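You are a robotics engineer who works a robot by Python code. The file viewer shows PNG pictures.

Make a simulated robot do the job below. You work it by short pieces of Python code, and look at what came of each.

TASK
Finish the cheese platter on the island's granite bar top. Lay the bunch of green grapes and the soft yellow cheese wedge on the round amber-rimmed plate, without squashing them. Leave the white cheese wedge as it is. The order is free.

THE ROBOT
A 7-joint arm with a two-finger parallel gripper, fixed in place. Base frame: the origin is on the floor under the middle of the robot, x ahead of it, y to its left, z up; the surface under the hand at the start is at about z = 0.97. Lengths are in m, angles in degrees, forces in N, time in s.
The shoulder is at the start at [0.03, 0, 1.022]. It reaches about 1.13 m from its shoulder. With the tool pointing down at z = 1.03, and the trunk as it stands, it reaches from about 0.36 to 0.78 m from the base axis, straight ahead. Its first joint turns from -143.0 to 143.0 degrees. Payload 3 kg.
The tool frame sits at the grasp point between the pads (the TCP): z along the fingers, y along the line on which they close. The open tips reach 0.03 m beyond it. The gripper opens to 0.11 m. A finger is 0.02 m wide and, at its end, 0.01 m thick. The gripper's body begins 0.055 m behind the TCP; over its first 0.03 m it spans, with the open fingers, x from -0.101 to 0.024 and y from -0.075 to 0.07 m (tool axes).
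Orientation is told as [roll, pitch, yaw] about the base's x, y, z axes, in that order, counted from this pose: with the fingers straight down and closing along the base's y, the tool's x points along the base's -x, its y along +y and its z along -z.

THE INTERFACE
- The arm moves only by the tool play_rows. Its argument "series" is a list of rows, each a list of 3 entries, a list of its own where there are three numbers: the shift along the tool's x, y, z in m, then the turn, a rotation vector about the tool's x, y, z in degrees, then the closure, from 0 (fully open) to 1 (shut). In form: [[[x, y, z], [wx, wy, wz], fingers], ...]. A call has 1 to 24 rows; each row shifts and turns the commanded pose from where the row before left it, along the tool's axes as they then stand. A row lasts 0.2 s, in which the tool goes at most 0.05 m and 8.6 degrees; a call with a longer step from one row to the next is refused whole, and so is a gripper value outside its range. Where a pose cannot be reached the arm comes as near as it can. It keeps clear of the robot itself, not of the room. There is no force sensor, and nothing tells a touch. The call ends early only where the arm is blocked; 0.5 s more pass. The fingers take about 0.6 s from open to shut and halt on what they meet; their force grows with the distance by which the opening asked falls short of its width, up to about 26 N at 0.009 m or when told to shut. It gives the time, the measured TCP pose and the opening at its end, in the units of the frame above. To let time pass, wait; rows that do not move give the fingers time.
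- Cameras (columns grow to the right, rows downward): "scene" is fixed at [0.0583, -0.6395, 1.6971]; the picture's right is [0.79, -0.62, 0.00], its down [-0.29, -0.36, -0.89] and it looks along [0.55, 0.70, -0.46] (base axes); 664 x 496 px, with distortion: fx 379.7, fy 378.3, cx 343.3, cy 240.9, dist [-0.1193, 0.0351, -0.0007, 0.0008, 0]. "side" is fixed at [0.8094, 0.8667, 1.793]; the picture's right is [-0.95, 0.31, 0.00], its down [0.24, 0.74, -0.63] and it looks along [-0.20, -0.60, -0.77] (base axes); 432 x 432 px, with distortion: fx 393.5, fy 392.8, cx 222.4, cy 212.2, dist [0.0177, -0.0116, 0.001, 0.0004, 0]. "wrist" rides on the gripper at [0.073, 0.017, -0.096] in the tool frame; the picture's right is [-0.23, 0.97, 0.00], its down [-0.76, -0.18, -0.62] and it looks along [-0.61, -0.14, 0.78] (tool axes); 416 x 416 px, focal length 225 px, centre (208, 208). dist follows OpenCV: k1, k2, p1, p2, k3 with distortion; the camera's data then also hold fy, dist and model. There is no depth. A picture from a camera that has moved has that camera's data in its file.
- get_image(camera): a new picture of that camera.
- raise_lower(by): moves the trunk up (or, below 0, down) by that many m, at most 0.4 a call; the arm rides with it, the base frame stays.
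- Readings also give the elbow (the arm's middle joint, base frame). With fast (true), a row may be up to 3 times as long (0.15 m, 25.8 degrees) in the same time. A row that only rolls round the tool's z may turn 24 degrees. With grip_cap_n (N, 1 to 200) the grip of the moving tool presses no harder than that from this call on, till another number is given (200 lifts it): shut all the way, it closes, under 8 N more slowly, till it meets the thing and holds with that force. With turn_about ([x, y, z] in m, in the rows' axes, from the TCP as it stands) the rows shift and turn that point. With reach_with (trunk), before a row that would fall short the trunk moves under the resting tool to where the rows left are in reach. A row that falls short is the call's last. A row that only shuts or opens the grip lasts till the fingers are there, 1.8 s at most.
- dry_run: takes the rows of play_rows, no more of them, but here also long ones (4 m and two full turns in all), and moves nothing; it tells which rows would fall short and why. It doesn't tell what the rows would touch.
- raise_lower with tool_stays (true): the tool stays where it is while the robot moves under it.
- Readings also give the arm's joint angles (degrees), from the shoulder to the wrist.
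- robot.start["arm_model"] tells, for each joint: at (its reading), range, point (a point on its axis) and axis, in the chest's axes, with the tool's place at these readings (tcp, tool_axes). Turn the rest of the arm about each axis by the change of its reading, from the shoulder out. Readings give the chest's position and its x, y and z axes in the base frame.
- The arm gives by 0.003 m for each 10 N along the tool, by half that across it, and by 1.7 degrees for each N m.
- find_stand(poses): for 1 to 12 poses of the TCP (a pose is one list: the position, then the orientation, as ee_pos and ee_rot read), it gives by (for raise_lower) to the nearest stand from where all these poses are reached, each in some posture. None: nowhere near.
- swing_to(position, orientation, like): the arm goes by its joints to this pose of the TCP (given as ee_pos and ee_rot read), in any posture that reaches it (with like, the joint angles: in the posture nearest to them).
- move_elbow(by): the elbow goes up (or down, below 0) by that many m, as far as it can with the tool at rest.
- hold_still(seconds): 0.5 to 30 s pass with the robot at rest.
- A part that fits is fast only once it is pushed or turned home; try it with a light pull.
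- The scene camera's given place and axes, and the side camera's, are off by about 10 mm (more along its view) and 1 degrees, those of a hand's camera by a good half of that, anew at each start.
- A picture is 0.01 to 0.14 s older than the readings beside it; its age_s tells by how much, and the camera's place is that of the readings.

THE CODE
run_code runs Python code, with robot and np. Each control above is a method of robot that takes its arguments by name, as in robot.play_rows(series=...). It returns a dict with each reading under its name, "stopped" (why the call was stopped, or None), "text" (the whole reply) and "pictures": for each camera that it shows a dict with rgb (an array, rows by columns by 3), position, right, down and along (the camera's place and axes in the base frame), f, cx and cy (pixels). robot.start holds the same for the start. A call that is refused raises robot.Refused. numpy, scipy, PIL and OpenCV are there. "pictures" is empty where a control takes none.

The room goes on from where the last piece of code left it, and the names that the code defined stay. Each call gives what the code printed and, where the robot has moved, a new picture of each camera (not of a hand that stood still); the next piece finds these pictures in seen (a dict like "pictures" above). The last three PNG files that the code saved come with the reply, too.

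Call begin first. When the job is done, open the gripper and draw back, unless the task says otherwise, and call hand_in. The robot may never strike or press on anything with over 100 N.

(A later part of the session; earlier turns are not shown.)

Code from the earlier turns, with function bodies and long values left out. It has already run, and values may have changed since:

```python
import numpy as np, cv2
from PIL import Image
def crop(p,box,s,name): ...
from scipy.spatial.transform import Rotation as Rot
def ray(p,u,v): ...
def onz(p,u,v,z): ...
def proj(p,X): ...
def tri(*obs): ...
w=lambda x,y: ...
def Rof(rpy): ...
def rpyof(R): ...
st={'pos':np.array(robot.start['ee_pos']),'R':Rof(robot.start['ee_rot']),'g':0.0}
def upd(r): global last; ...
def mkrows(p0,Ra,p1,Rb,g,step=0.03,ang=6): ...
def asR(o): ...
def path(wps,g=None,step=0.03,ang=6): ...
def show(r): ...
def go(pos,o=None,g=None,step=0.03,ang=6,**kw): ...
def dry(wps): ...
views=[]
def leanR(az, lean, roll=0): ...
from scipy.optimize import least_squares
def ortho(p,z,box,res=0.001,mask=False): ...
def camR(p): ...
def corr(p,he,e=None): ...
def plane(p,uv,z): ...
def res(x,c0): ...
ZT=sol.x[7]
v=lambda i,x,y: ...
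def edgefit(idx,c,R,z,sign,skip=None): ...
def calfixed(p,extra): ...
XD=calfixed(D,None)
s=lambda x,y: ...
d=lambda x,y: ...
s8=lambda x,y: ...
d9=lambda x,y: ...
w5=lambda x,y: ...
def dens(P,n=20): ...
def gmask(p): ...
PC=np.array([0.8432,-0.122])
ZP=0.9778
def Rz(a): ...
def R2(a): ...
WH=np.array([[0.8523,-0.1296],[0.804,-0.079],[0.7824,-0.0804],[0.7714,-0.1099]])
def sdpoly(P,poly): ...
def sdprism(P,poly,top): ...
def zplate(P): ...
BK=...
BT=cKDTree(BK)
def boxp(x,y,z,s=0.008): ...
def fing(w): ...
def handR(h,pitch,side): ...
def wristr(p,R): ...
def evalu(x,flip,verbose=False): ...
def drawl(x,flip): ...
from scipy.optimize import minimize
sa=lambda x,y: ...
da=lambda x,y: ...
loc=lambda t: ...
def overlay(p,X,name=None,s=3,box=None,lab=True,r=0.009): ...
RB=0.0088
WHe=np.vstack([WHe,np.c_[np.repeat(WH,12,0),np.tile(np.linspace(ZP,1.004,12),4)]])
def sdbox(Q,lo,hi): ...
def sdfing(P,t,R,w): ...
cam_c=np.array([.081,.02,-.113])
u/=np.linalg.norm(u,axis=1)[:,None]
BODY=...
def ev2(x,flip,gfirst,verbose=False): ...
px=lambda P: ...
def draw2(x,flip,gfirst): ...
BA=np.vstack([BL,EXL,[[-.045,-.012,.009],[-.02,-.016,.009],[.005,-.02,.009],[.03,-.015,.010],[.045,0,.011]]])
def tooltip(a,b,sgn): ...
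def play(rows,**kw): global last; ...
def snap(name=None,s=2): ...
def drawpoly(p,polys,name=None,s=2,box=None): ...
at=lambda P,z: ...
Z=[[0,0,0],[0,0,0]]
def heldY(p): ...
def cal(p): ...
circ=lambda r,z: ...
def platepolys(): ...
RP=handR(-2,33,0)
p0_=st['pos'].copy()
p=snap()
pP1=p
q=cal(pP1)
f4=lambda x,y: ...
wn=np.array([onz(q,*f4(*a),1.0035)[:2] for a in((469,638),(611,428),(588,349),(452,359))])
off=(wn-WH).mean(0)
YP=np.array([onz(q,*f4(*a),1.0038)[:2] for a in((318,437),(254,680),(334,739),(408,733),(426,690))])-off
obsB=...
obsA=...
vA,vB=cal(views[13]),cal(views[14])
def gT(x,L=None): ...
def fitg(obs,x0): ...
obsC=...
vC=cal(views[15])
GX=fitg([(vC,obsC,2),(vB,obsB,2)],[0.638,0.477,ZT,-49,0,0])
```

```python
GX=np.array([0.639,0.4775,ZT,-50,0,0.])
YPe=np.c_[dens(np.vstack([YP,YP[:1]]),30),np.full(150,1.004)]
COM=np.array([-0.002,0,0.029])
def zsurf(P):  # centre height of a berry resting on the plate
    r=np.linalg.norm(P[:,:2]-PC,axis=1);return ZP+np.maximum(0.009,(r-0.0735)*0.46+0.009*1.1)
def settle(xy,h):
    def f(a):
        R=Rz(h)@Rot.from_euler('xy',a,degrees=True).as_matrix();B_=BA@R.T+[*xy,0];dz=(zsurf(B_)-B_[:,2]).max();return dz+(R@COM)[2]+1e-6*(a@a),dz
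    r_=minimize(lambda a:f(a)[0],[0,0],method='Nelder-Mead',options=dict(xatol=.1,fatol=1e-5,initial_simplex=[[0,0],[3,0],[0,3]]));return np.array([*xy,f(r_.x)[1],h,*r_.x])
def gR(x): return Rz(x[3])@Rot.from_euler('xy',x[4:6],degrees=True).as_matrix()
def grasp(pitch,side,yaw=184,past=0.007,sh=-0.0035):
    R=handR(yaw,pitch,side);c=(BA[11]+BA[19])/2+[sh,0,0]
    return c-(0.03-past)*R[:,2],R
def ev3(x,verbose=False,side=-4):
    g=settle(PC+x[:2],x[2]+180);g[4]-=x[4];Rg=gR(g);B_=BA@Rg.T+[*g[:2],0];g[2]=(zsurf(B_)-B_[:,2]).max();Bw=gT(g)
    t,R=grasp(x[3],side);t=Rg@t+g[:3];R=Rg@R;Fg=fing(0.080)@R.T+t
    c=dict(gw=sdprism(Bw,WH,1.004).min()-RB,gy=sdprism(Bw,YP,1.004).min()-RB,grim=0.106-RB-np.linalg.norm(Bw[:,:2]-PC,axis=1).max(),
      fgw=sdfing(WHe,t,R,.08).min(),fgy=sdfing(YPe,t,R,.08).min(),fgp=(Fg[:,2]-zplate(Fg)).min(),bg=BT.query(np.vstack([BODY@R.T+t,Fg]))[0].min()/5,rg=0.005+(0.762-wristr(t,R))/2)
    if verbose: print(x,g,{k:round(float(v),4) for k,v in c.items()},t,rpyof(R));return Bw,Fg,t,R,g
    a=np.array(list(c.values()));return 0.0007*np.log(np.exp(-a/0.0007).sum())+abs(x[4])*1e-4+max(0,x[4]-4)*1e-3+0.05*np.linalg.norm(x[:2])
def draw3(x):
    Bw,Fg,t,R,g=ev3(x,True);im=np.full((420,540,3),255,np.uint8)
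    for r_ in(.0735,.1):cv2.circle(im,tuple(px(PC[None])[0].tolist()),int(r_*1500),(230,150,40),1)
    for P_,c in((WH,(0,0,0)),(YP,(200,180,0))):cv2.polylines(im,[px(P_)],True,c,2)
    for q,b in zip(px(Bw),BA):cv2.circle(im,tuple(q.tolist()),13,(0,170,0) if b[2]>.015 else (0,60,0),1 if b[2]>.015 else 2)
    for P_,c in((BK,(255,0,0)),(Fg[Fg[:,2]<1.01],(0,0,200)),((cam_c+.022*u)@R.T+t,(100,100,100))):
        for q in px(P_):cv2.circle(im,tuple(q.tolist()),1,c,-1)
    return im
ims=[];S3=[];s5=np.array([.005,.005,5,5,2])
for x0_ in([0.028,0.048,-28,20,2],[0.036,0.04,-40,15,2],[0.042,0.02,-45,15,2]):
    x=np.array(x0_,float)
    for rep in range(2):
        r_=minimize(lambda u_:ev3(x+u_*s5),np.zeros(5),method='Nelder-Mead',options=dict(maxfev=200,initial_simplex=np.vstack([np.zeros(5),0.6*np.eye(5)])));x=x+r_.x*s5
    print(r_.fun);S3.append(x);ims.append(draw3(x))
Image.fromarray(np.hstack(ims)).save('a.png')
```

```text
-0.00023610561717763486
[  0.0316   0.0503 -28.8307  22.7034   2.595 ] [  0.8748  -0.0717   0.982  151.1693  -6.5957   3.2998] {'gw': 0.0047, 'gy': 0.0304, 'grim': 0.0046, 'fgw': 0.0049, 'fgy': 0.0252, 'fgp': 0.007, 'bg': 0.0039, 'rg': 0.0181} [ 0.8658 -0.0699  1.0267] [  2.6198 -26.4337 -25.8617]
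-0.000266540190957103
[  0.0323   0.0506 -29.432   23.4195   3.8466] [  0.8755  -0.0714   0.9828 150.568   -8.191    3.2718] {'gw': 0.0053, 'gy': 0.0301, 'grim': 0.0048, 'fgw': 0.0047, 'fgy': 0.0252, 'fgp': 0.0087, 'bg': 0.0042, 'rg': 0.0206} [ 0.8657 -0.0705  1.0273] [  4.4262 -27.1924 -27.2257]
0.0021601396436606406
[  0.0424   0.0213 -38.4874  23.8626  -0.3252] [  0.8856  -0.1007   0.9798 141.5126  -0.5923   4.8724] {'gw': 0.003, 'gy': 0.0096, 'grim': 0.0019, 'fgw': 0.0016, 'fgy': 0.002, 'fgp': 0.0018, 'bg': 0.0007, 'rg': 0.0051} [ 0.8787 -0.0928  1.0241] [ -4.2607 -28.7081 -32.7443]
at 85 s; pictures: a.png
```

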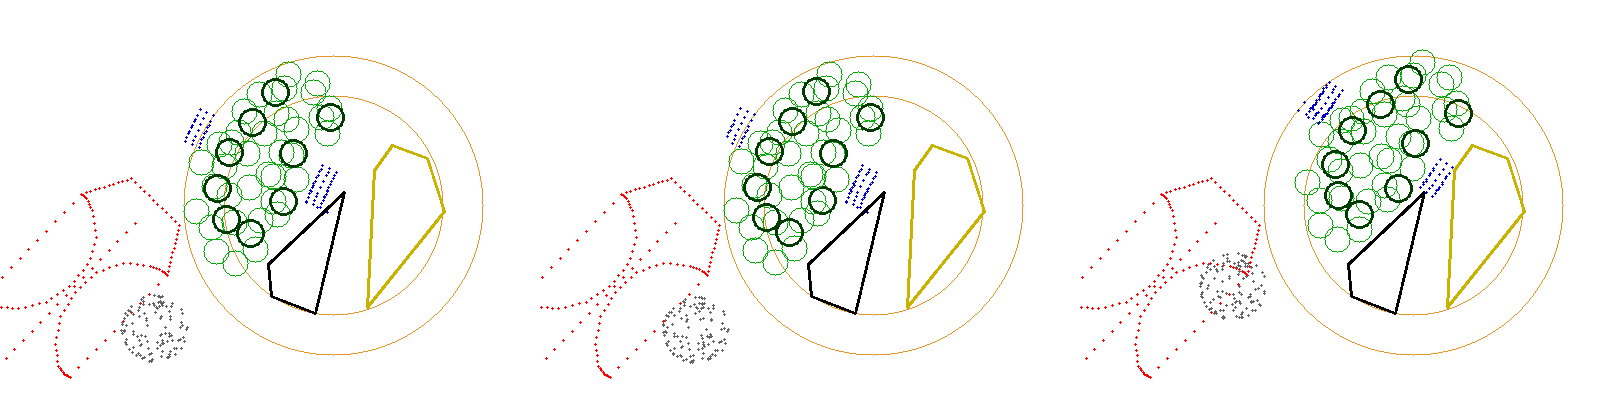

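```python
for side in(-2,-3,-4,-5,-6):
    t,R=grasp(22,side);tg=gR(GX)@t+GX[:3];RG=gR(GX)@R
    print(side,tg,rpyof(RG),round(wristr(tg,RG),3),robot.find_stand(poses=[list(tg)+list(rpyof(RG))])['text'],robot.find_stand(poses=[list(tg)+list(rpyof(RG)),list(tg+[0,0,0.05])+list(rpyof(RG))])['text'])
Bw,Fg,tD,RD,gD=ev3(S3[0],True)
print(robot.find_stand(poses=[list(tD+[0,0,z])+list(rpyof(RD)) for z in(0,0.05,0.1)])['text'])
wps=[([0.68,-0.12,1.21],handR(-8,14,0)),([0.62,0.10,1.23],handR(15,10,0)),([0.60,0.36,1.19],leanR(35,10,40))]
dry(wps)
play(path(wps,g=0.1,step=0.018,ang=4))
```

```text
-2 [0.6414 0.4719 1.0178] [ -2.1569 -21.9859 134.8078] 0.78 by: None by: None
-3 [0.6412 0.4717 1.0178] [ -3.2351 -21.9683 135.2113] 0.776 by: None by: None
-4 [0.6409 0.4714 1.0178] [ -4.313  -21.9436 135.6144] 0.772 by: None by: None
-5 [0.6406 0.4712 1.0177] [ -5.3904 -21.9119 136.0167] 0.767 by: 0.0 by: None
-6 [0.6404 0.4709 1.0177] [ -6.4674 -21.8732 136.4183] 0.763 by: 0.0 by: None
[  0.0316   0.0503 -28.8307  22.7034   2.595 ] [  0.8748  -0.0717   0.982  151.1693  -6.5957   3.2998] {'gw': 0.0047, 'gy': 0.0304, 'grim': 0.0046, 'fgw': 0.0049, 'fgy': 0.0252, 'fgp': 0.007, 'bg': 0.0039, 'rg': 0.0181} [ 0.8658 -0.0699  1.0267] [  2.6198 -26.4337 -25.8617]
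by: 0.0
every row is in reach
t 92.5 pos [0.5984, 0.3612, 1.1883] rot [-6.6, -7.6, 75.4] w 0.0991 q [-46.2, 14.4, 9.4, 11.3, -13.3, 26.7, -42.0] trunk [-0.4, 0.09] stopped None
  reading-cmd [-0.0016  0.0012 -0.0017 -0.0762 -0.117  -0.0502]
at 93 s; pictures: scene, wrist, side
```

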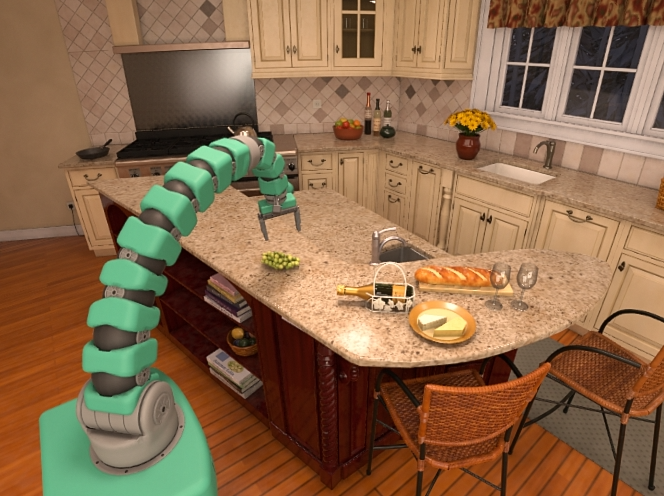

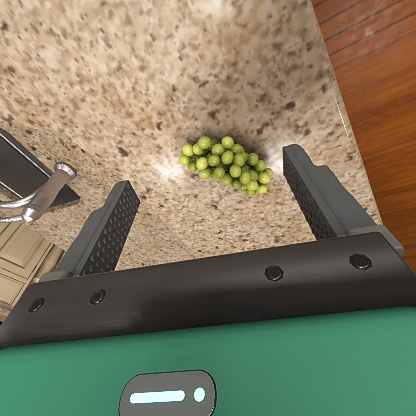

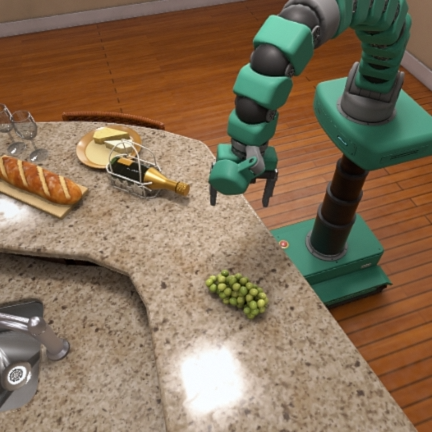

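```python
for side in(-8,0):
  for x in ([0.0316,0.049,-29,22,2.5],[0.0316,0.049,-29,22,5]):
    print('side',side);ev3(np.array(x),True,side)
t,R=grasp(22,-8);tg=gR(GX)@t+GX[:3];RG=gR(GX)@R
Rpre=gR(GX)@grasp(22,-16)[1]
preG=tg-0.06*Rpre[:,2]
wps=[([0.62,0.42,1.14],Rpre),(preG,Rpre),(tg-0.03*RG[:,2],gR(GX)@grasp(22,-11)[1]),(tg,RG)]
dry(wps)
Bw=gT(GX)
print([round(sdfing(Bw,a,b,0.099).min()-RB,4) for a,b in wps])
play(path(wps[:1],step=0.015,ang=5))
p=snap();overlay(cal(p),Bw,'a.png',s=4,box=(100,30,330,260));
```

```text
side -8
[  0.0316   0.049  -29.      22.       2.5   ] [  0.8748  -0.073    0.9817 151.      -5.846    3.4621] {'gw': 0.0043, 'gy': 0.0295, 'grim': 0.005, 'fgw': 0.0048, 'fgy': 0.0242, 'fgp': 0.0025, 'bg': 0.0025, 'rg': 0.0129} [ 0.8668 -0.0694  1.0265] [ -2.6705 -25.8398 -24.0094]
side -8
[  0.0316   0.049  -29.      22.       5.    ] [  0.8748  -0.073    0.9829 151.      -8.346    3.4621] {'gw': 0.0033, 'gy': 0.0287, 'grim': 0.0057, 'fgw': 0.0038, 'fgy': 0.0232, 'fgp': 0.0056, 'bg': 0.0035, 'rg': 0.0156} [ 0.8659 -0.0711  1.0277] [  0.0961 -26.0339 -25.0687]
side 0
[  0.0316   0.049  -29.      22.       2.5   ] [  0.8748  -0.073    0.9817 151.      -5.846    3.4621] {'gw': 0.0043, 'gy': 0.0295, 'grim': 0.005, 'fgw': 0.0036, 'fgy': 0.0248, 'fgp': 0.0088, 'bg': 0.0045, 'rg': 0.0194} [ 0.8656 -0.0721  1.0264] [  6.1956 -25.7476 -27.3341]
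side 0
[  0.0316   0.049  -29.      22.       5.    ] [  0.8748  -0.073    0.9829 151.      -8.346    3.4621] {'gw': 0.0033, 'gy': 0.0287, 'grim': 0.0057, 'fgw': 0.0025, 'fgy': 0.0231, 'fgp': 0.0116, 'bg': 0.0053, 'rg': 0.0218} [ 0.8646 -0.0738  1.0275] [  8.9662 -25.7973 -28.3879]
every row is in reach
[np.float64(0.0877), np.float64(0.0287), np.float64(0.0072), np.float64(0.0073)]
t 95.6 pos [0.6177, 0.4221, 1.1389] rot [-17.3, -21.2, 140.4] w 0.0991 q [-53.7, 19.2, 18.4, 5.9, 7.7, 29.3, -116.6] trunk [-0.4, 0.09] stopped None
  reading-cmd [-0.0023  0.0021 -0.0011  0.1425  0.004   0.004 ]
at 96 s; pictures: scene, wrist, side, a.png
```

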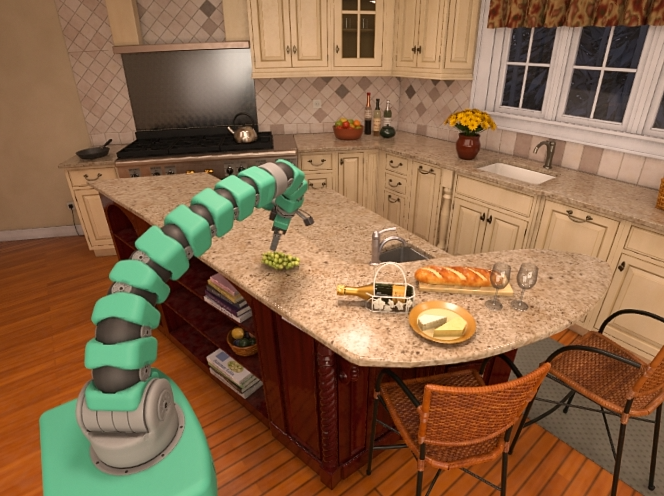

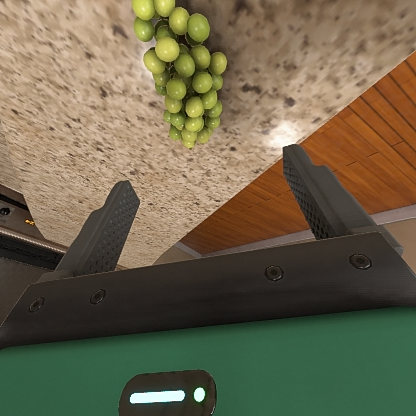

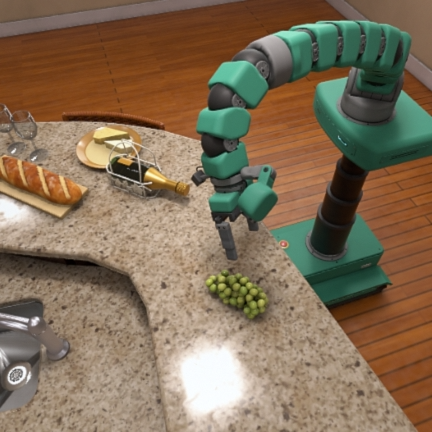

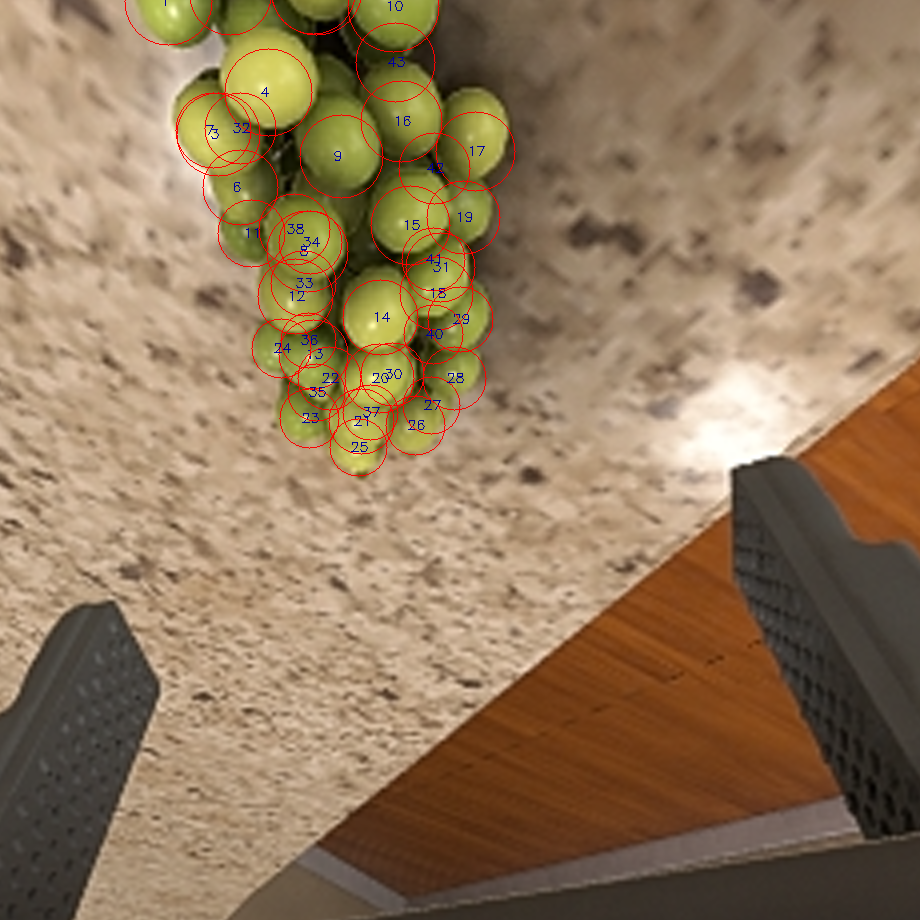

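```python
play(path(wps[1:2],step=0.008,ang=2))
p=snap();pG1=p
Image.fromarray(np.hstack([overlay(cal(p),Bw[:32],None,s=4,box=(110,0,300,220)),drawpoly(p,[],None,4,(110,0,300,220))])).save('a.png')
```

```text
t 98.0 pos [0.6421, 0.4452, 1.0705] rot [-17.2, -21.2, 140.3] w 0.0991 q [-54.7, 23.6, 18.7, 3.1, 15.0, 29.6, -118.5] trunk [-0.4, 0.09] stopped None
  reading-cmd [-0.0023  0.0016 -0.0006  0.0708  0.0634 -0.06  ]
at 98 s; pictures: scene, wrist, side, a.png
```

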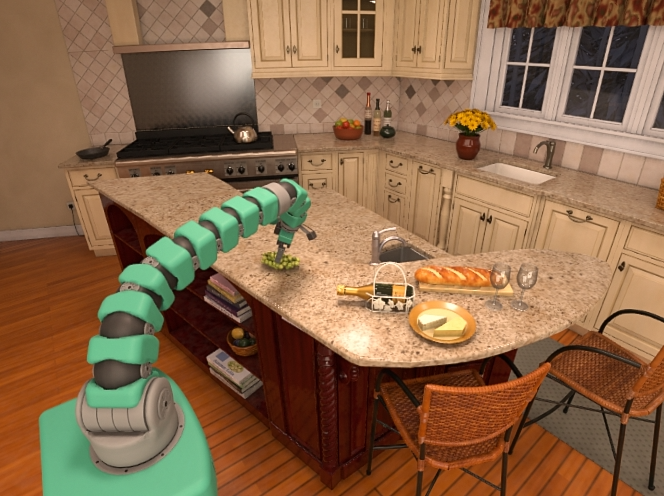

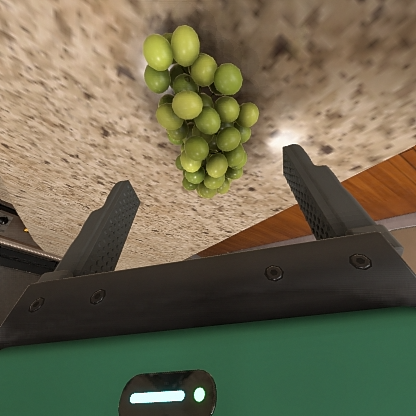

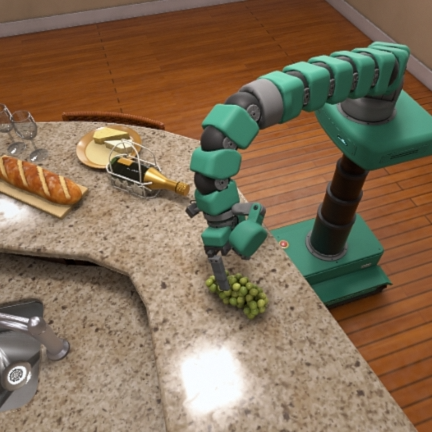

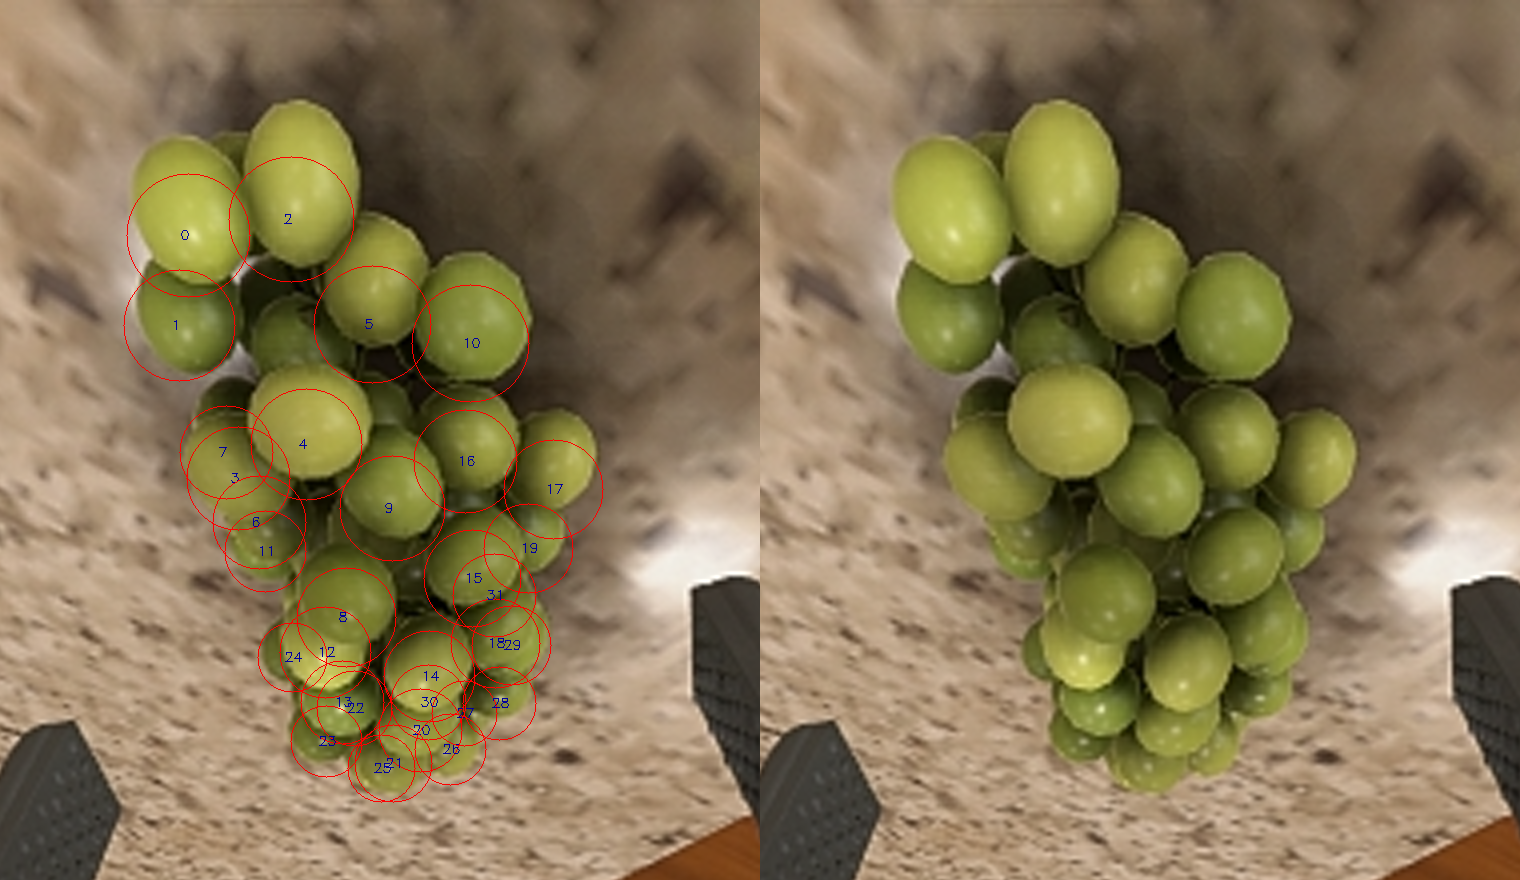

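```python
def fitg2(p,o,x0,prior=(1,1,0.001,100,1,1)):
    x0=np.array(x0,float);idx=list(o);uv=np.array(list(o.values()),float)
    def pr(X):
        c=(X-p['position'])@camR(p);k=(RB/c[:,2])**2
        return c[:,:2]/c[:,2:]/(1-k)[:,None]*p['f']+207.5
    f=lambda x:np.r_[(pr(gT(x)[idx])-uv).ravel(),(x-x0)/np.array(prior)]
    s_=least_squares(f,x0,loss='soft_l1',f_scale=1.5,x_scale=[.001]*3+[1]*3);print(s_.x,np.abs(s_.fun[:-6]).mean());return s_.x
def clicks(d,x0=110,y0=0,s=4,off=760): return {k:(x0+(a-off+.5)/s-.5,y0+(b+.5)/s-.5) for k,(a,b) in d.items()}
o1=clicks({0:(952,210),2:(1061,183),1:(950,315),5:(1135,280),10:(1233,316),4:(1068,420),3:(998,465),9:(1150,482),16:(1228,437),17:(1316,458),15:(1233,556),19:(1290,535),8:(1108,593),14:(1186,662),12:(1085,645),18:(1262,625),13:(1098,697),20:(1178,715)})
GX1=fitg2(cal(pG1),o1,GX)
bias=np.array(pG1['tcp'])-pG1['cmd'][0]
t,R=grasp(22,-8,past=0.009);tg=gR(GX1)@t+GX1[:3];RG=gR(GX1)@R;print(tg,rpyof(RG),bias)
wps=[(tg-0.03*RG[:,2]-bias,gR(GX1)@grasp(22,-11)[1]),(tg-bias,RG)]
dry(wps)
```

```text
[  0.6397   0.4771   0.9712 -49.8985   0.8716   2.1335] 1.0224841573786456
[0.6407 0.4691 1.0142] [ -9.8564 -23.7774 137.7826] [-0.0023  0.0016 -0.0006]
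every row is in reach
at 98 s; pictures: scene, wrist, side
```

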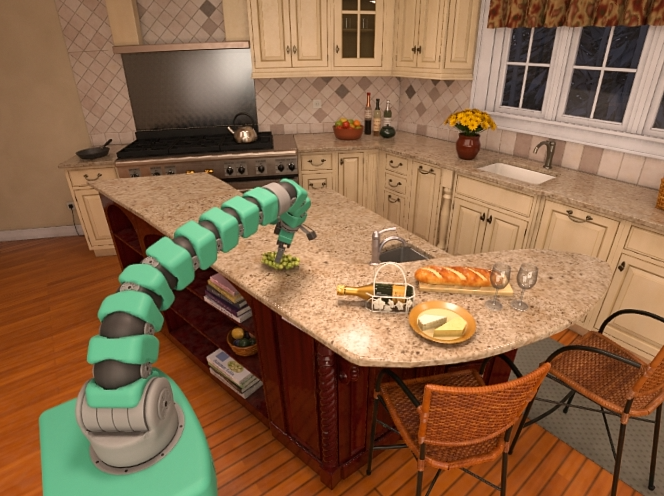

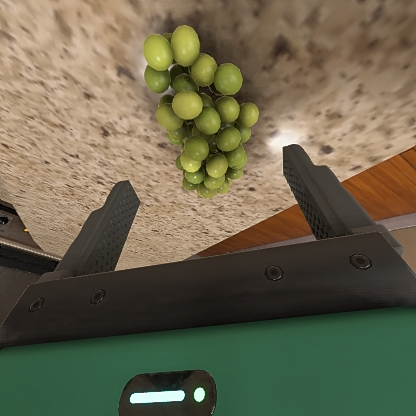

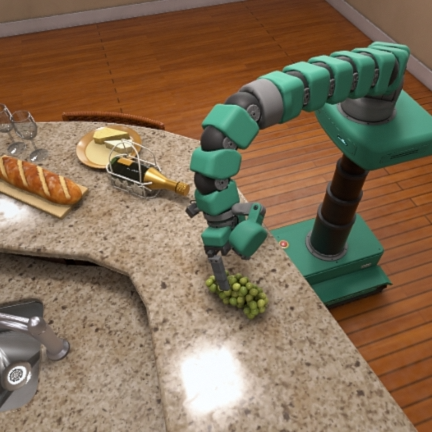

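```python
Bw=gT(GX1)
RG=handR(134,22,-7);cG=(Bw[11]+Bw[19])/2+0.0035*np.r_[R2(134)@[1,0],0];tg=cG-0.023*RG[:,2]
Rm=handR(134,22,-11)
wps=[(cG-0.053*Rm[:,2]-bias,Rm),(tg-bias,RG)]
for w_ in(0.088,0.075):print('lowest',(fing(w_)@RG.T+tg)[:,2].min()-ZT,[round(sdfing(Bw,a+bias,b,w_).min()-RB,4) for a,b in wps])
print(((Bw-tg)@RG)[[11,19,17,18,31,7,6,33,32,15]])
dry(wps)
play([Z+[0.2]],grip_cap_n=4)
play(path(wps[:1],step=0.005,ang=1.5))
play(path(wps[1:],step=0.004,ang=1))
p=snap();pG2=p
Image.fromarray(np.hstack([overlay(cal(p),Bw[:32],None,s=4,box=(110,60,300,280)),drawpoly(p,[],None,4,(110,60,300,280))])).save('a.png')
crop(robot.get_image(camera='side')['pictures']['side'],(190,245,290,335),8,'b.png')
```

```text
lowest 0.005865489099219023 [np.float64(0.0058), np.float64(0.0028)]
lowest 0.00665763983135248 [np.float64(0.0022), np.float64(-0.0018)]
[[ 0.0044 -0.0281  0.0247]
 [ 0.002   0.0281  0.0187]
 [ 0.0164  0.0341  0.0109]
 [-0.0097  0.0217  0.0033]
 [-0.0096  0.0199  0.0226]
 [ 0.0289 -0.0264  0.0149]
 [ 0.0183 -0.0204  0.0066]
 [-0.0095 -0.0184  0.0262]
 [ 0.0262 -0.0263  0.0324]
 [ 0.0067  0.0194 -0.0012]]
every row is in reach
t 98.9 pos [0.6424, 0.4456, 1.0704] rot [-17.0, -20.8, 140.3] w 0.0884 q [-54.7, 23.6, 18.6, 3.0, 14.9, 29.7, -118.4] trunk [-0.4, 0.09] stopped None
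  reading-cmd [-0.002   0.002  -0.0007 -0.3283 -0.1253  0.0116]
t 100.7 pos [0.6465, 0.4558, 1.0432] rot [-11.9, -21.4, 138.4] w 0.0884 q [-50.1, 26.9, 15.1, -0.3, 19.8, 32.7, -113.0] trunk [-0.4, 0.09] stopped None
  reading-cmd [ 0.0003  0.001  -0.0007 -0.0749 -0.168  -0.0302]
t 102.8 pos [0.6425, 0.4689, 1.0148] rot [-7.4, -21.4, 137.0] w 0.0884 q [-39.3, 28.3, 7.1, -1.1, 21.7, 33.2, -106.7] trunk [-0.4, 0.09] stopped None
  reading-cmd [-0.0007  0.0014 -0.0021 -0.3896 -0.221   0.234 ]
at 103 s; pictures: scene, wrist, side, a.png, b.png
```

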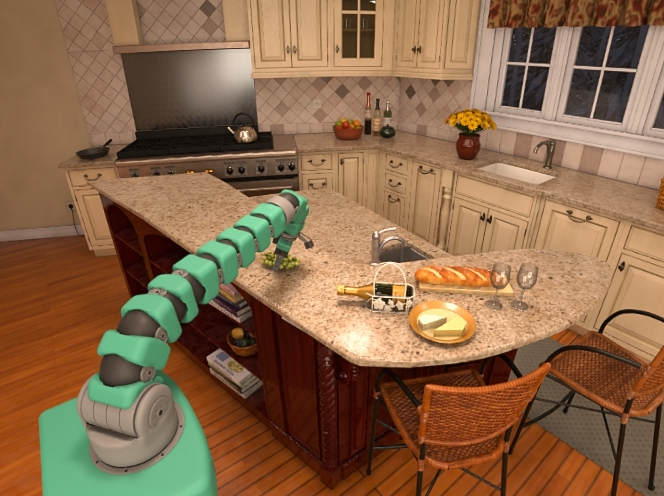

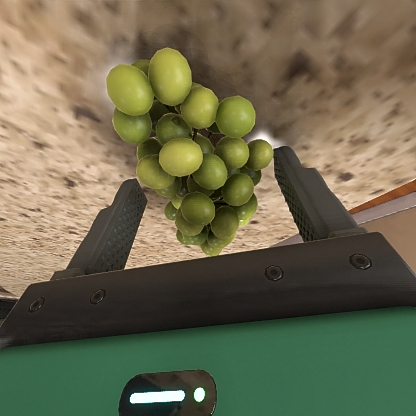

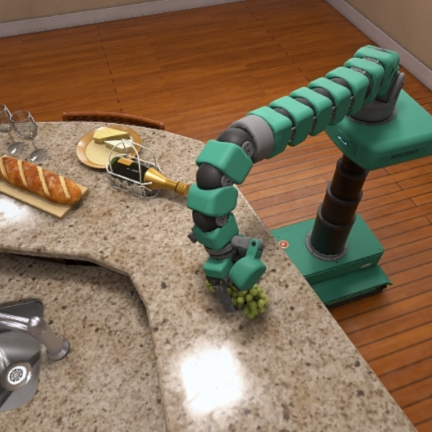

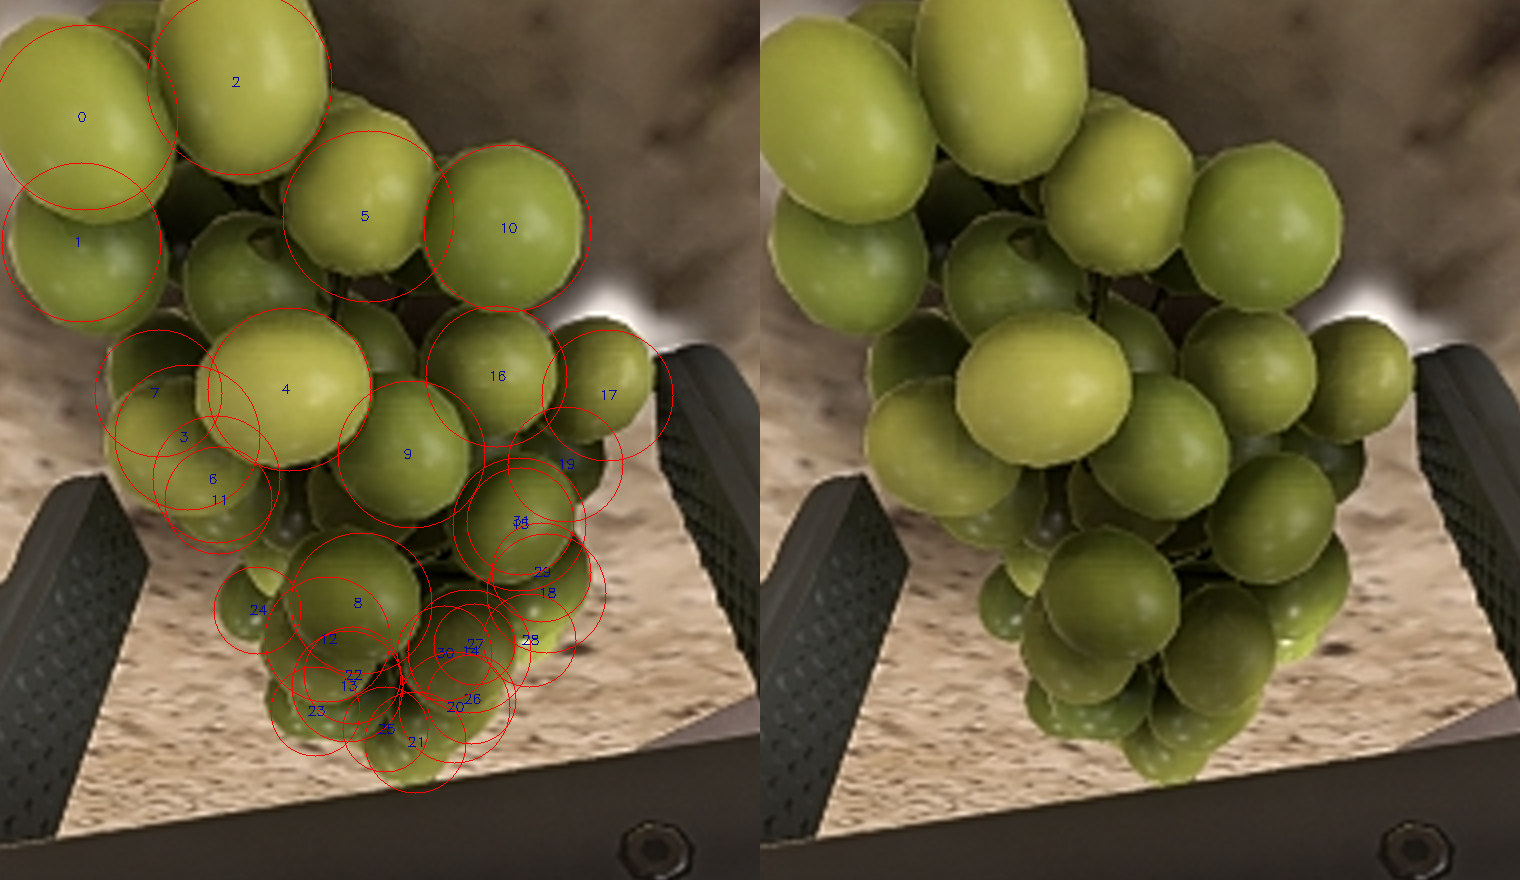

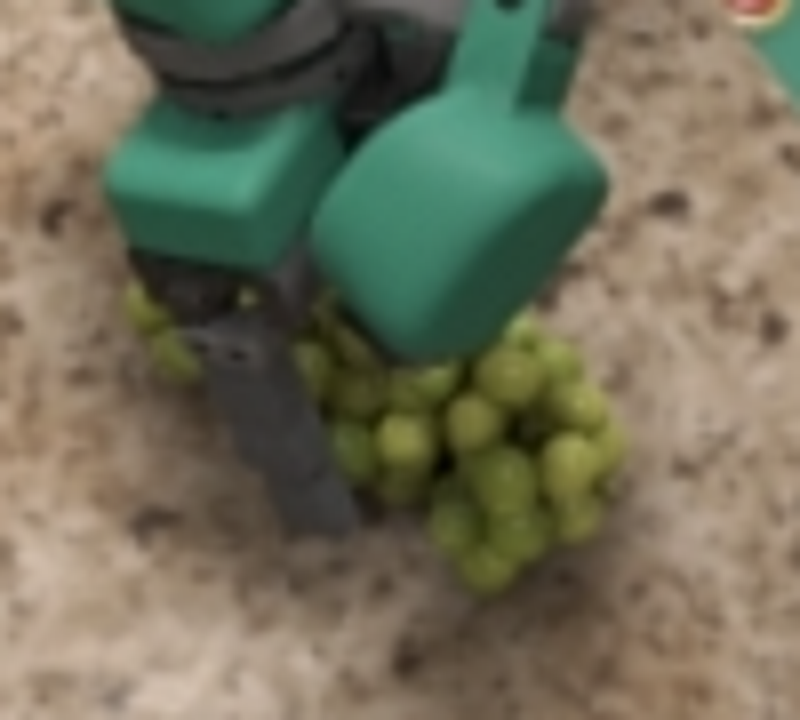

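```python
go(st['pos']+st['R']@[-0.001,0,0]+[0,0,0.0005],step=0.004,grip_cap_n=4)
play([Z+[1.0]],grip_cap_n=4)
r=robot.hold_still(seconds=0.6);last=r;show(r)
p=snap();pG3=p
Image.fromarray(np.hstack([drawpoly(q,[],None,4,(100,40,300,270)) for q in (pG2,pG3)])).save('a.png')
```

```text
t 103.4 pos [0.6406, 0.4686, 1.0176] rot [-7.6, -21.4, 137.0] w 0.0884 q [-39.4, 28.1, 7.1, -0.9, 21.6, 33.0, -106.9] trunk [-0.4, 0.09] stopped None
  reading-cmd [-0.002   0.0004 -0.0001 -0.2538 -0.348   0.1604]
t 104.7 pos [0.6415, 0.4707, 1.0174] rot [-7.5, -21.6, 136.9] w 0.0704 q [-39.2, 28.3, 7.0, -1.3, 21.9, 33.3, -106.4] trunk [-0.4, 0.09] stopped None
  reading-cmd [-0.0011  0.0025 -0.0003 -0.1852 -0.1383  0.0973]
t 105.3 pos [0.6414, 0.4702, 1.0175] rot [-7.4, -21.6, 136.8] w 0.0686 q [-39.2, 28.4, 7.0, -1.3, 21.9, 33.4, -106.3] trunk [-0.4, 0.09] stopped None
at 105 s; pictures: scene, wrist, side, a.png
```

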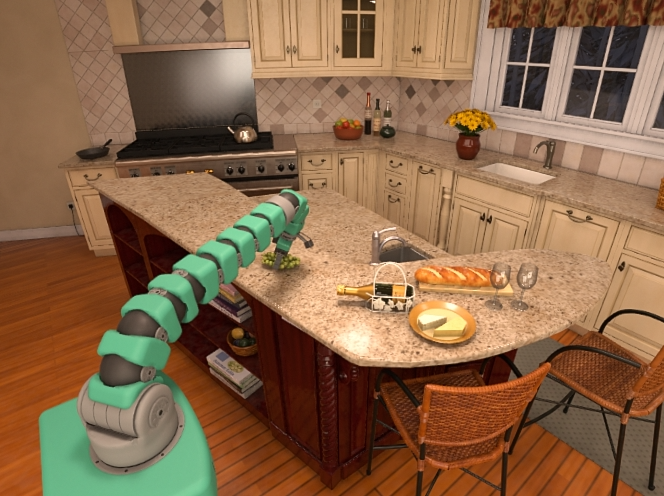

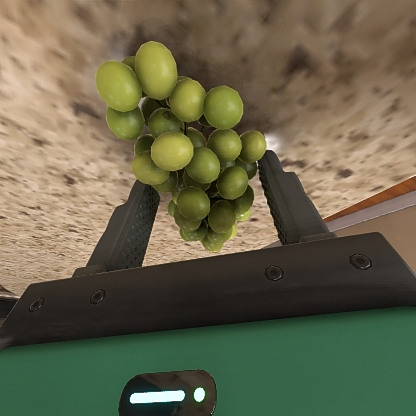

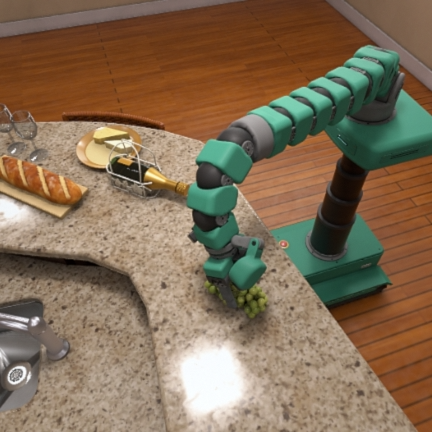

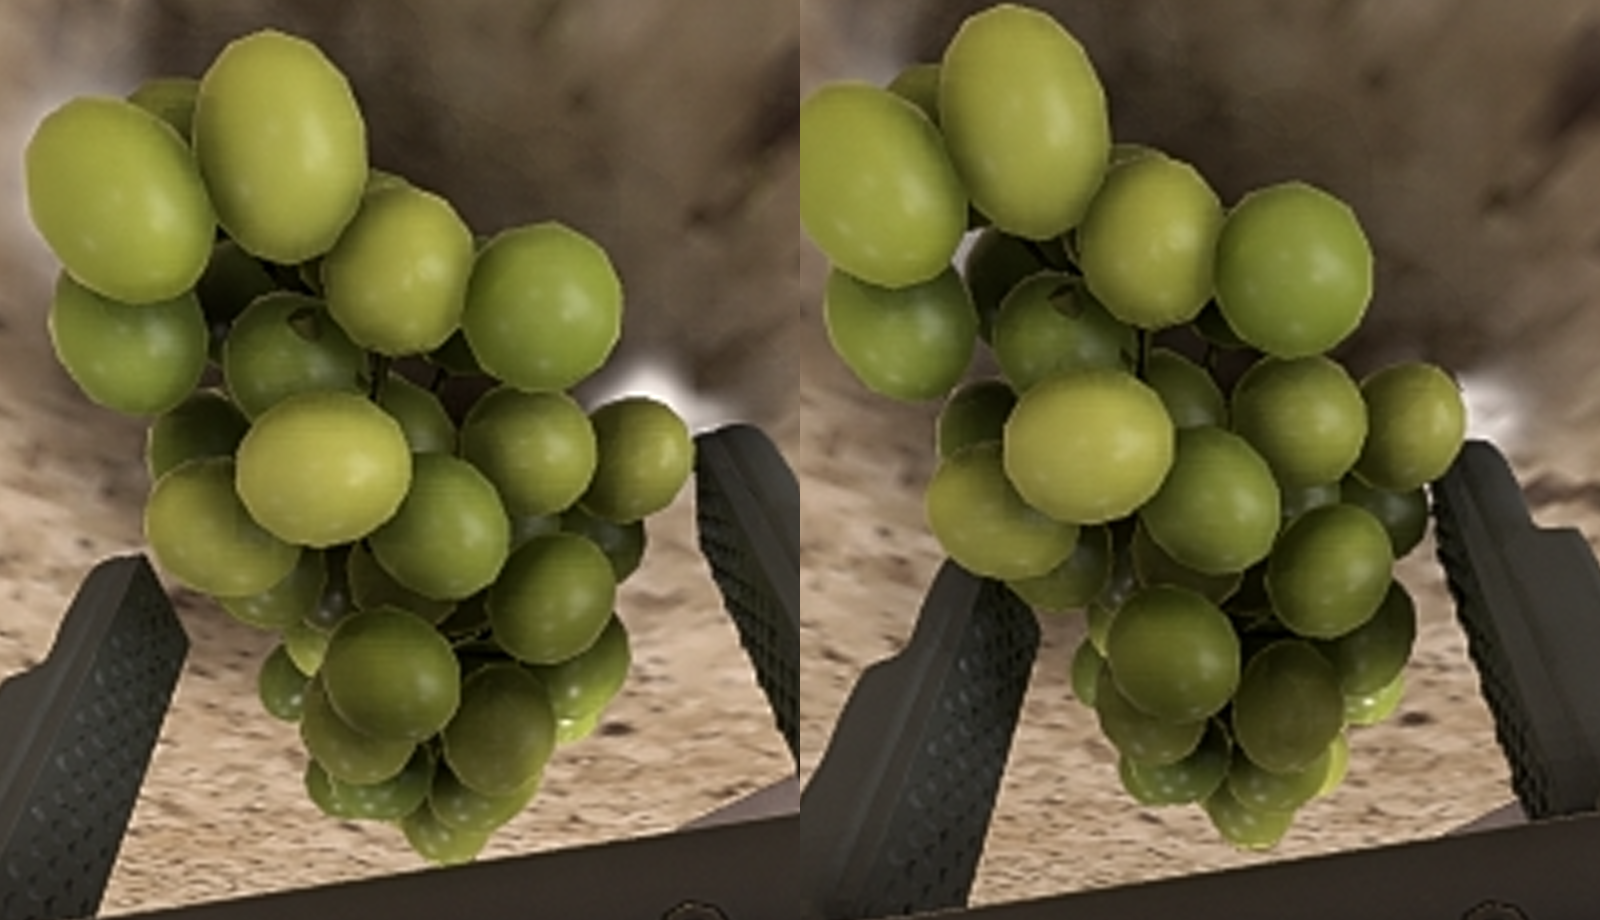

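```python
r=robot.hold_still(seconds=1.0);last=r;show(r)
pG3=snap()
pick1=(st['pos'].copy(),st['R'].copy())
tgt=st['pos']+[-0.006,-0.005,0.010];dry([(tgt,None)])
go(tgt,step=0.003,grip_cap_n=4)
pG4=snap()
Image.fromarray(np.hstack([drawpoly(q,[],None,4,(80,20,300,270)) for q in (pG3,pG4)])).save('a.png')
crop(robot.get_image(camera='scene')['pictures']['scene'],(245,225,325,285),12,'b.png')
```

```text
t 106.3 pos [0.6414, 0.4707, 1.0175] rot [-7.4, -21.6, 136.9] w 0.0679 q [-39.1, 28.4, 7.0, -1.4, 22.0, 33.4, -106.3] trunk [-0.4, 0.09] stopped None
every row is in reach
t 107.9 pos [0.635, 0.4619, 1.0273] rot [-7.8, -21.9, 137.0] w 0.0617 q [-39.5, 26.4, 7.2, 1.3, 20.4, 31.8, -108.3] trunk [-0.4, 0.09] stopped None
  reading-cmd [-0.0016 -0.0013 -0.0004  0.2232 -0.1096  0.0857]
at 108 s; pictures: scene, wrist, side, a.png, b.png
```

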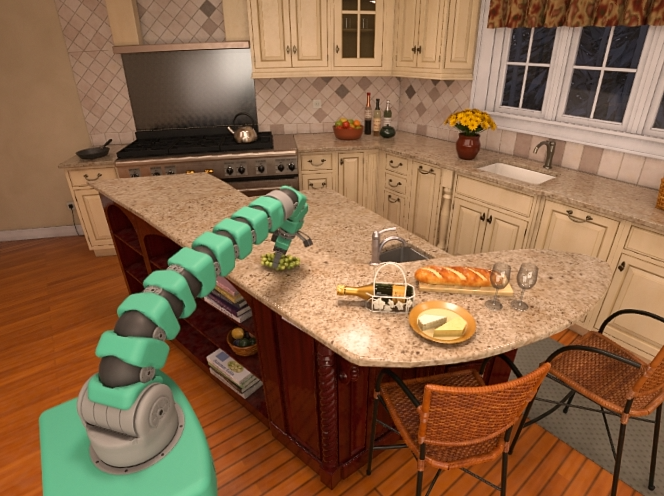

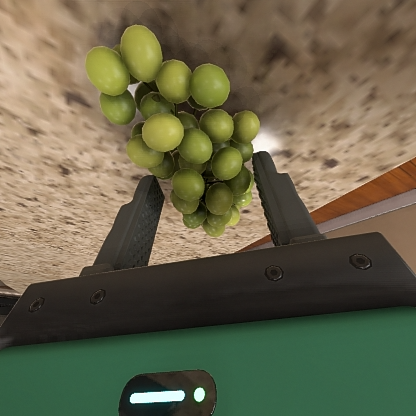

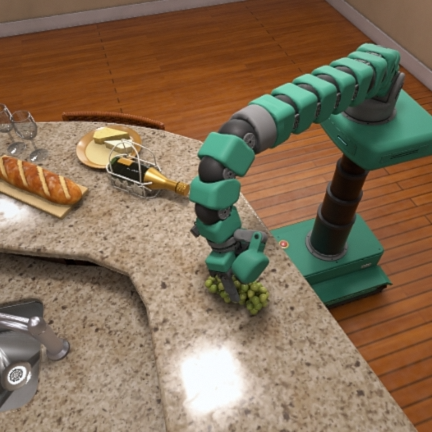

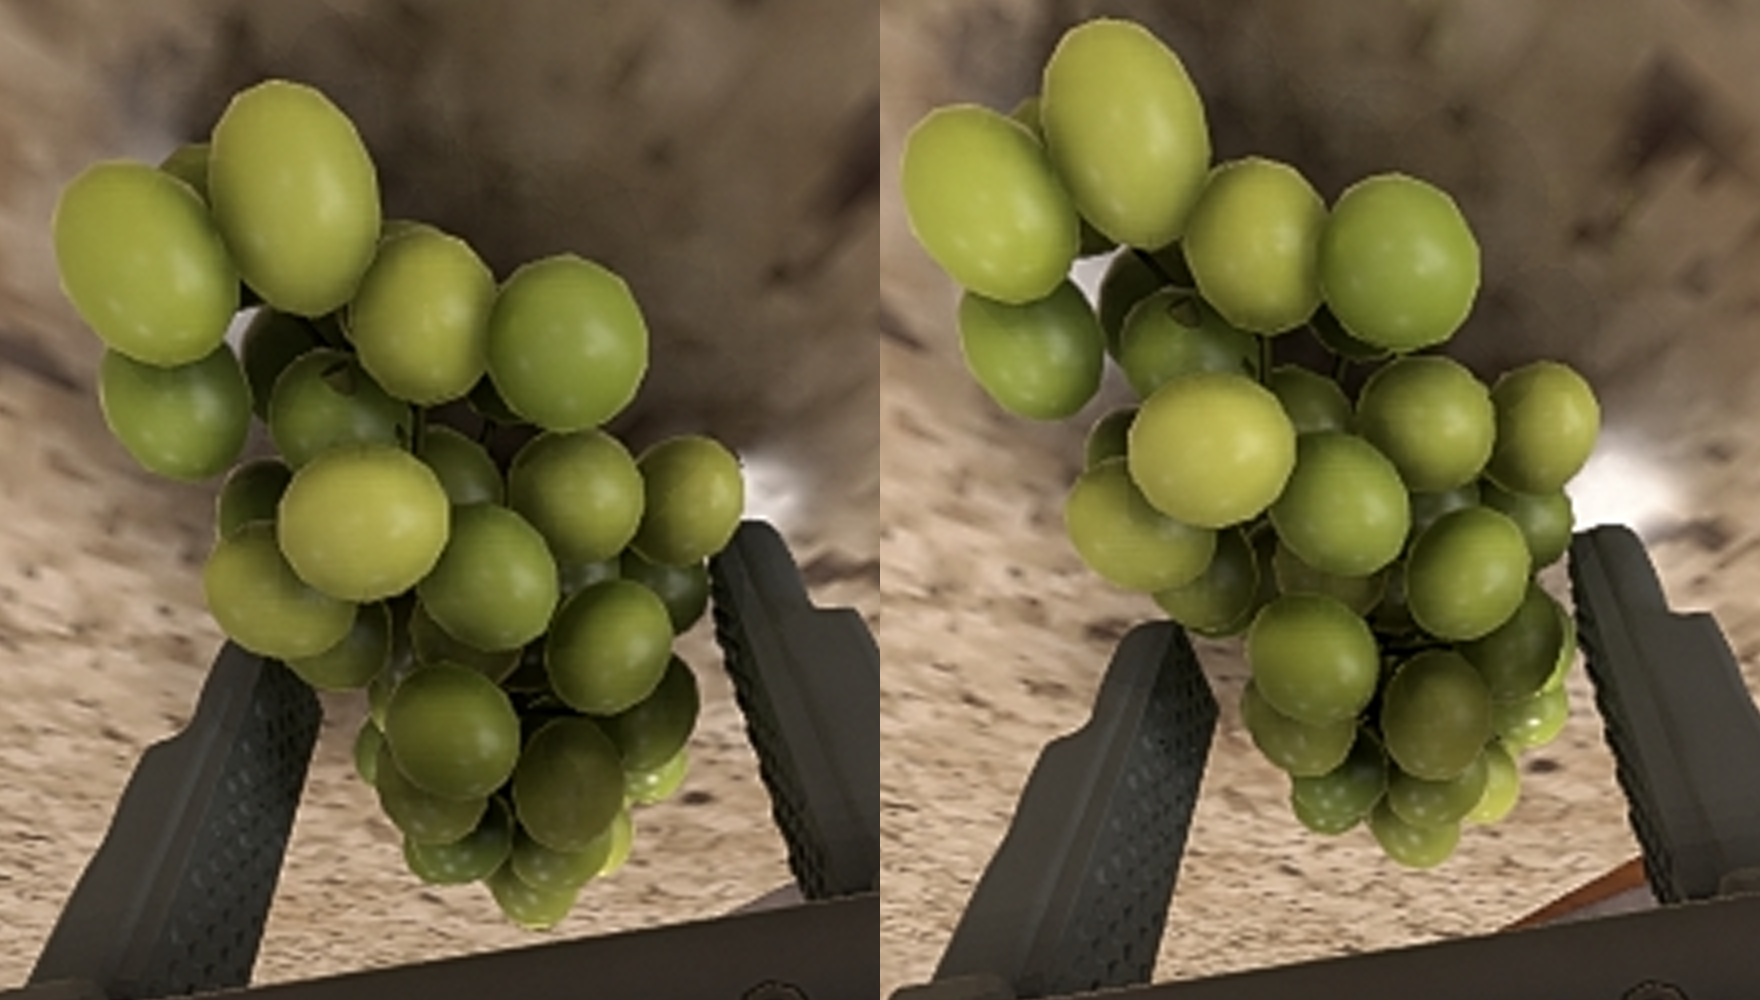

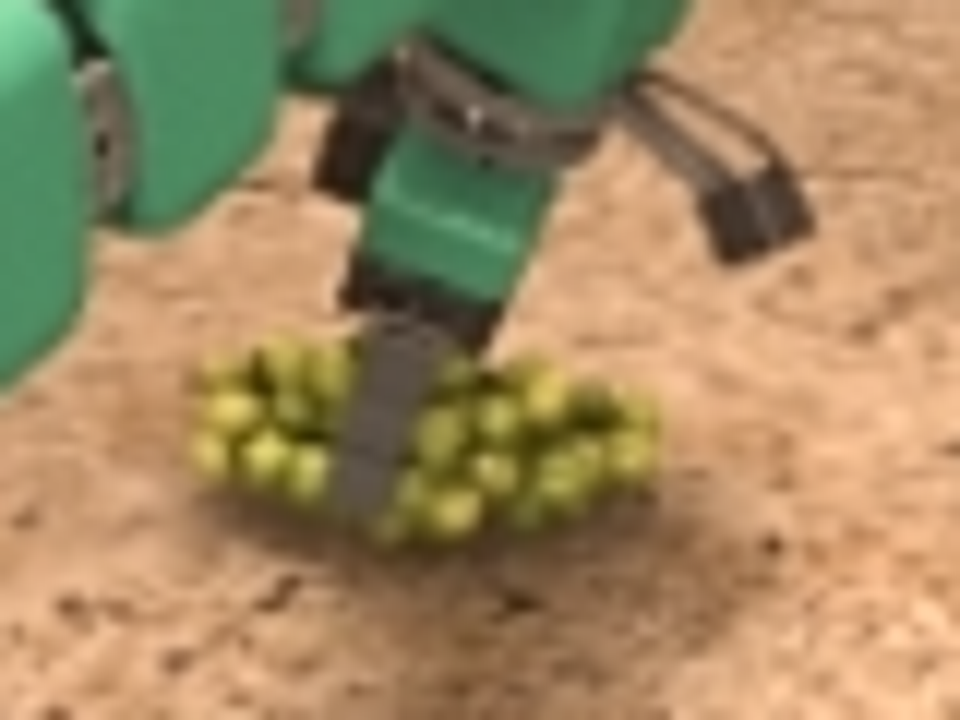

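```python
o3=clicks({0:(146,262),2:(295,198),1:(175,405),5:(424,314),10:(567,342),4:(364,522),3:(280,588),9:(487,577),16:(575,497),17:(689,499),15:(609,647),8:(451,730),14:(568,785),18:(645,712),19:(665,590)},80,20,4,0)
o4=clicks({0:(990,202),2:(1126,133),1:(1031,345),5:(1254,245),10:(1399,262),4:(1212,450),3:(1140,523),9:(1338,503),16:(1426,423),17:(1545,427),19:(1527,522),15:(1467,572),8:(1313,659),14:(1436,716),18:(1510,642),12:(1298,715),6:(1205,580),13:(1338,783),20:(1435,775)},80,20,4,880)
o2=clicks({0:(120,200),2:(281,146),1:(128,335),5:(398,270),10:(543,306),4:(324,469),3:(222,527),9:(440,526),16:(527,451),17:(636,459),15:(552,597),8:(391,673),14:(499,730),18:(577,668),19:(600,543)},100,40,4,0)
RB=0.008
for p,o_ in((pG2,o2),(pG3,o3),(pG4,o4)):
    g=fitg2(cal(p),o_,GX1,(1,1,1,100,100,100));B_=(gT(g)-p['tcp'])@p['R']
    print('lowest berry',gT(g)[:,2].min()-ZT);print({k:B_[k].round(4).tolist() for k in(11,19,17,18,31,29,33,34,32,42,41)})
G4=g
```

```text
[  0.6398   0.4797   0.97   -49.9512   1.7837   2.9976] 1.3054122258944478
lowest berry 0.005451822768747117
{11: [0.0016, -0.0288, 0.025], 19: [-0.0007, 0.0276, 0.0201], 17: [0.0138, 0.0338, 0.0127], 18: [-0.0121, 0.0214, 0.0044], 31: [-0.0124, 0.0193, 0.0236], 29: [-0.0269, 0.0214, 0.0272], 33: [-0.0123, -0.0191, 0.0264], 34: [-0.0071, -0.0202, 0.0428], 32: [0.0232, -0.0271, 0.0332], 42: [0.0074, 0.0194, 0.0343], 41: [-0.0157, 0.0134, 0.0427]}
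[  0.641    0.4822   0.97   -45.9737   2.9623   3.9108] 1.3917434716390313
lowest berry 0.00465499950819992
{11: [0.0023, -0.0303, 0.0273], 19: [0.0041, 0.0261, 0.0221], 17: [0.0191, 0.0312, 0.015], 18: [-0.0074, 0.0207, 0.0062], 31: [-0.0082, 0.0187, 0.0254], 29: [-0.0227, 0.0219, 0.0287], 33: [-0.011, -0.0196, 0.0284], 34: [-0.0061, -0.0209, 0.0449], 32: [0.0237, -0.0301, 0.0359], 42: [0.0113, 0.0174, 0.0365], 41: [-0.0123, 0.0131, 0.0444]}
[  0.6374   0.4734   0.9712 -42.1044   4.1394   5.015 ] 1.512886736407563
lowest berry 0.004962951019517825
{11: [0.0063, -0.0305, 0.0348], 19: [0.0118, 0.0255, 0.029], 17: [0.0273, 0.0296, 0.0222], 18: [0.0004, 0.0207, 0.0129], 31: [-0.001, 0.019, 0.0321], 29: [-0.0153, 0.0231, 0.035], 33: [-0.0063, -0.019, 0.0355], 34: [-0.0019, -0.0205, 0.052], 32: [0.0275, -0.0316, 0.0439], 42: [0.0182, 0.0165, 0.0437], 41: [-0.0059, 0.0139, 0.0511]}
at 108 s; pictures: none, as the robot has not moved
```

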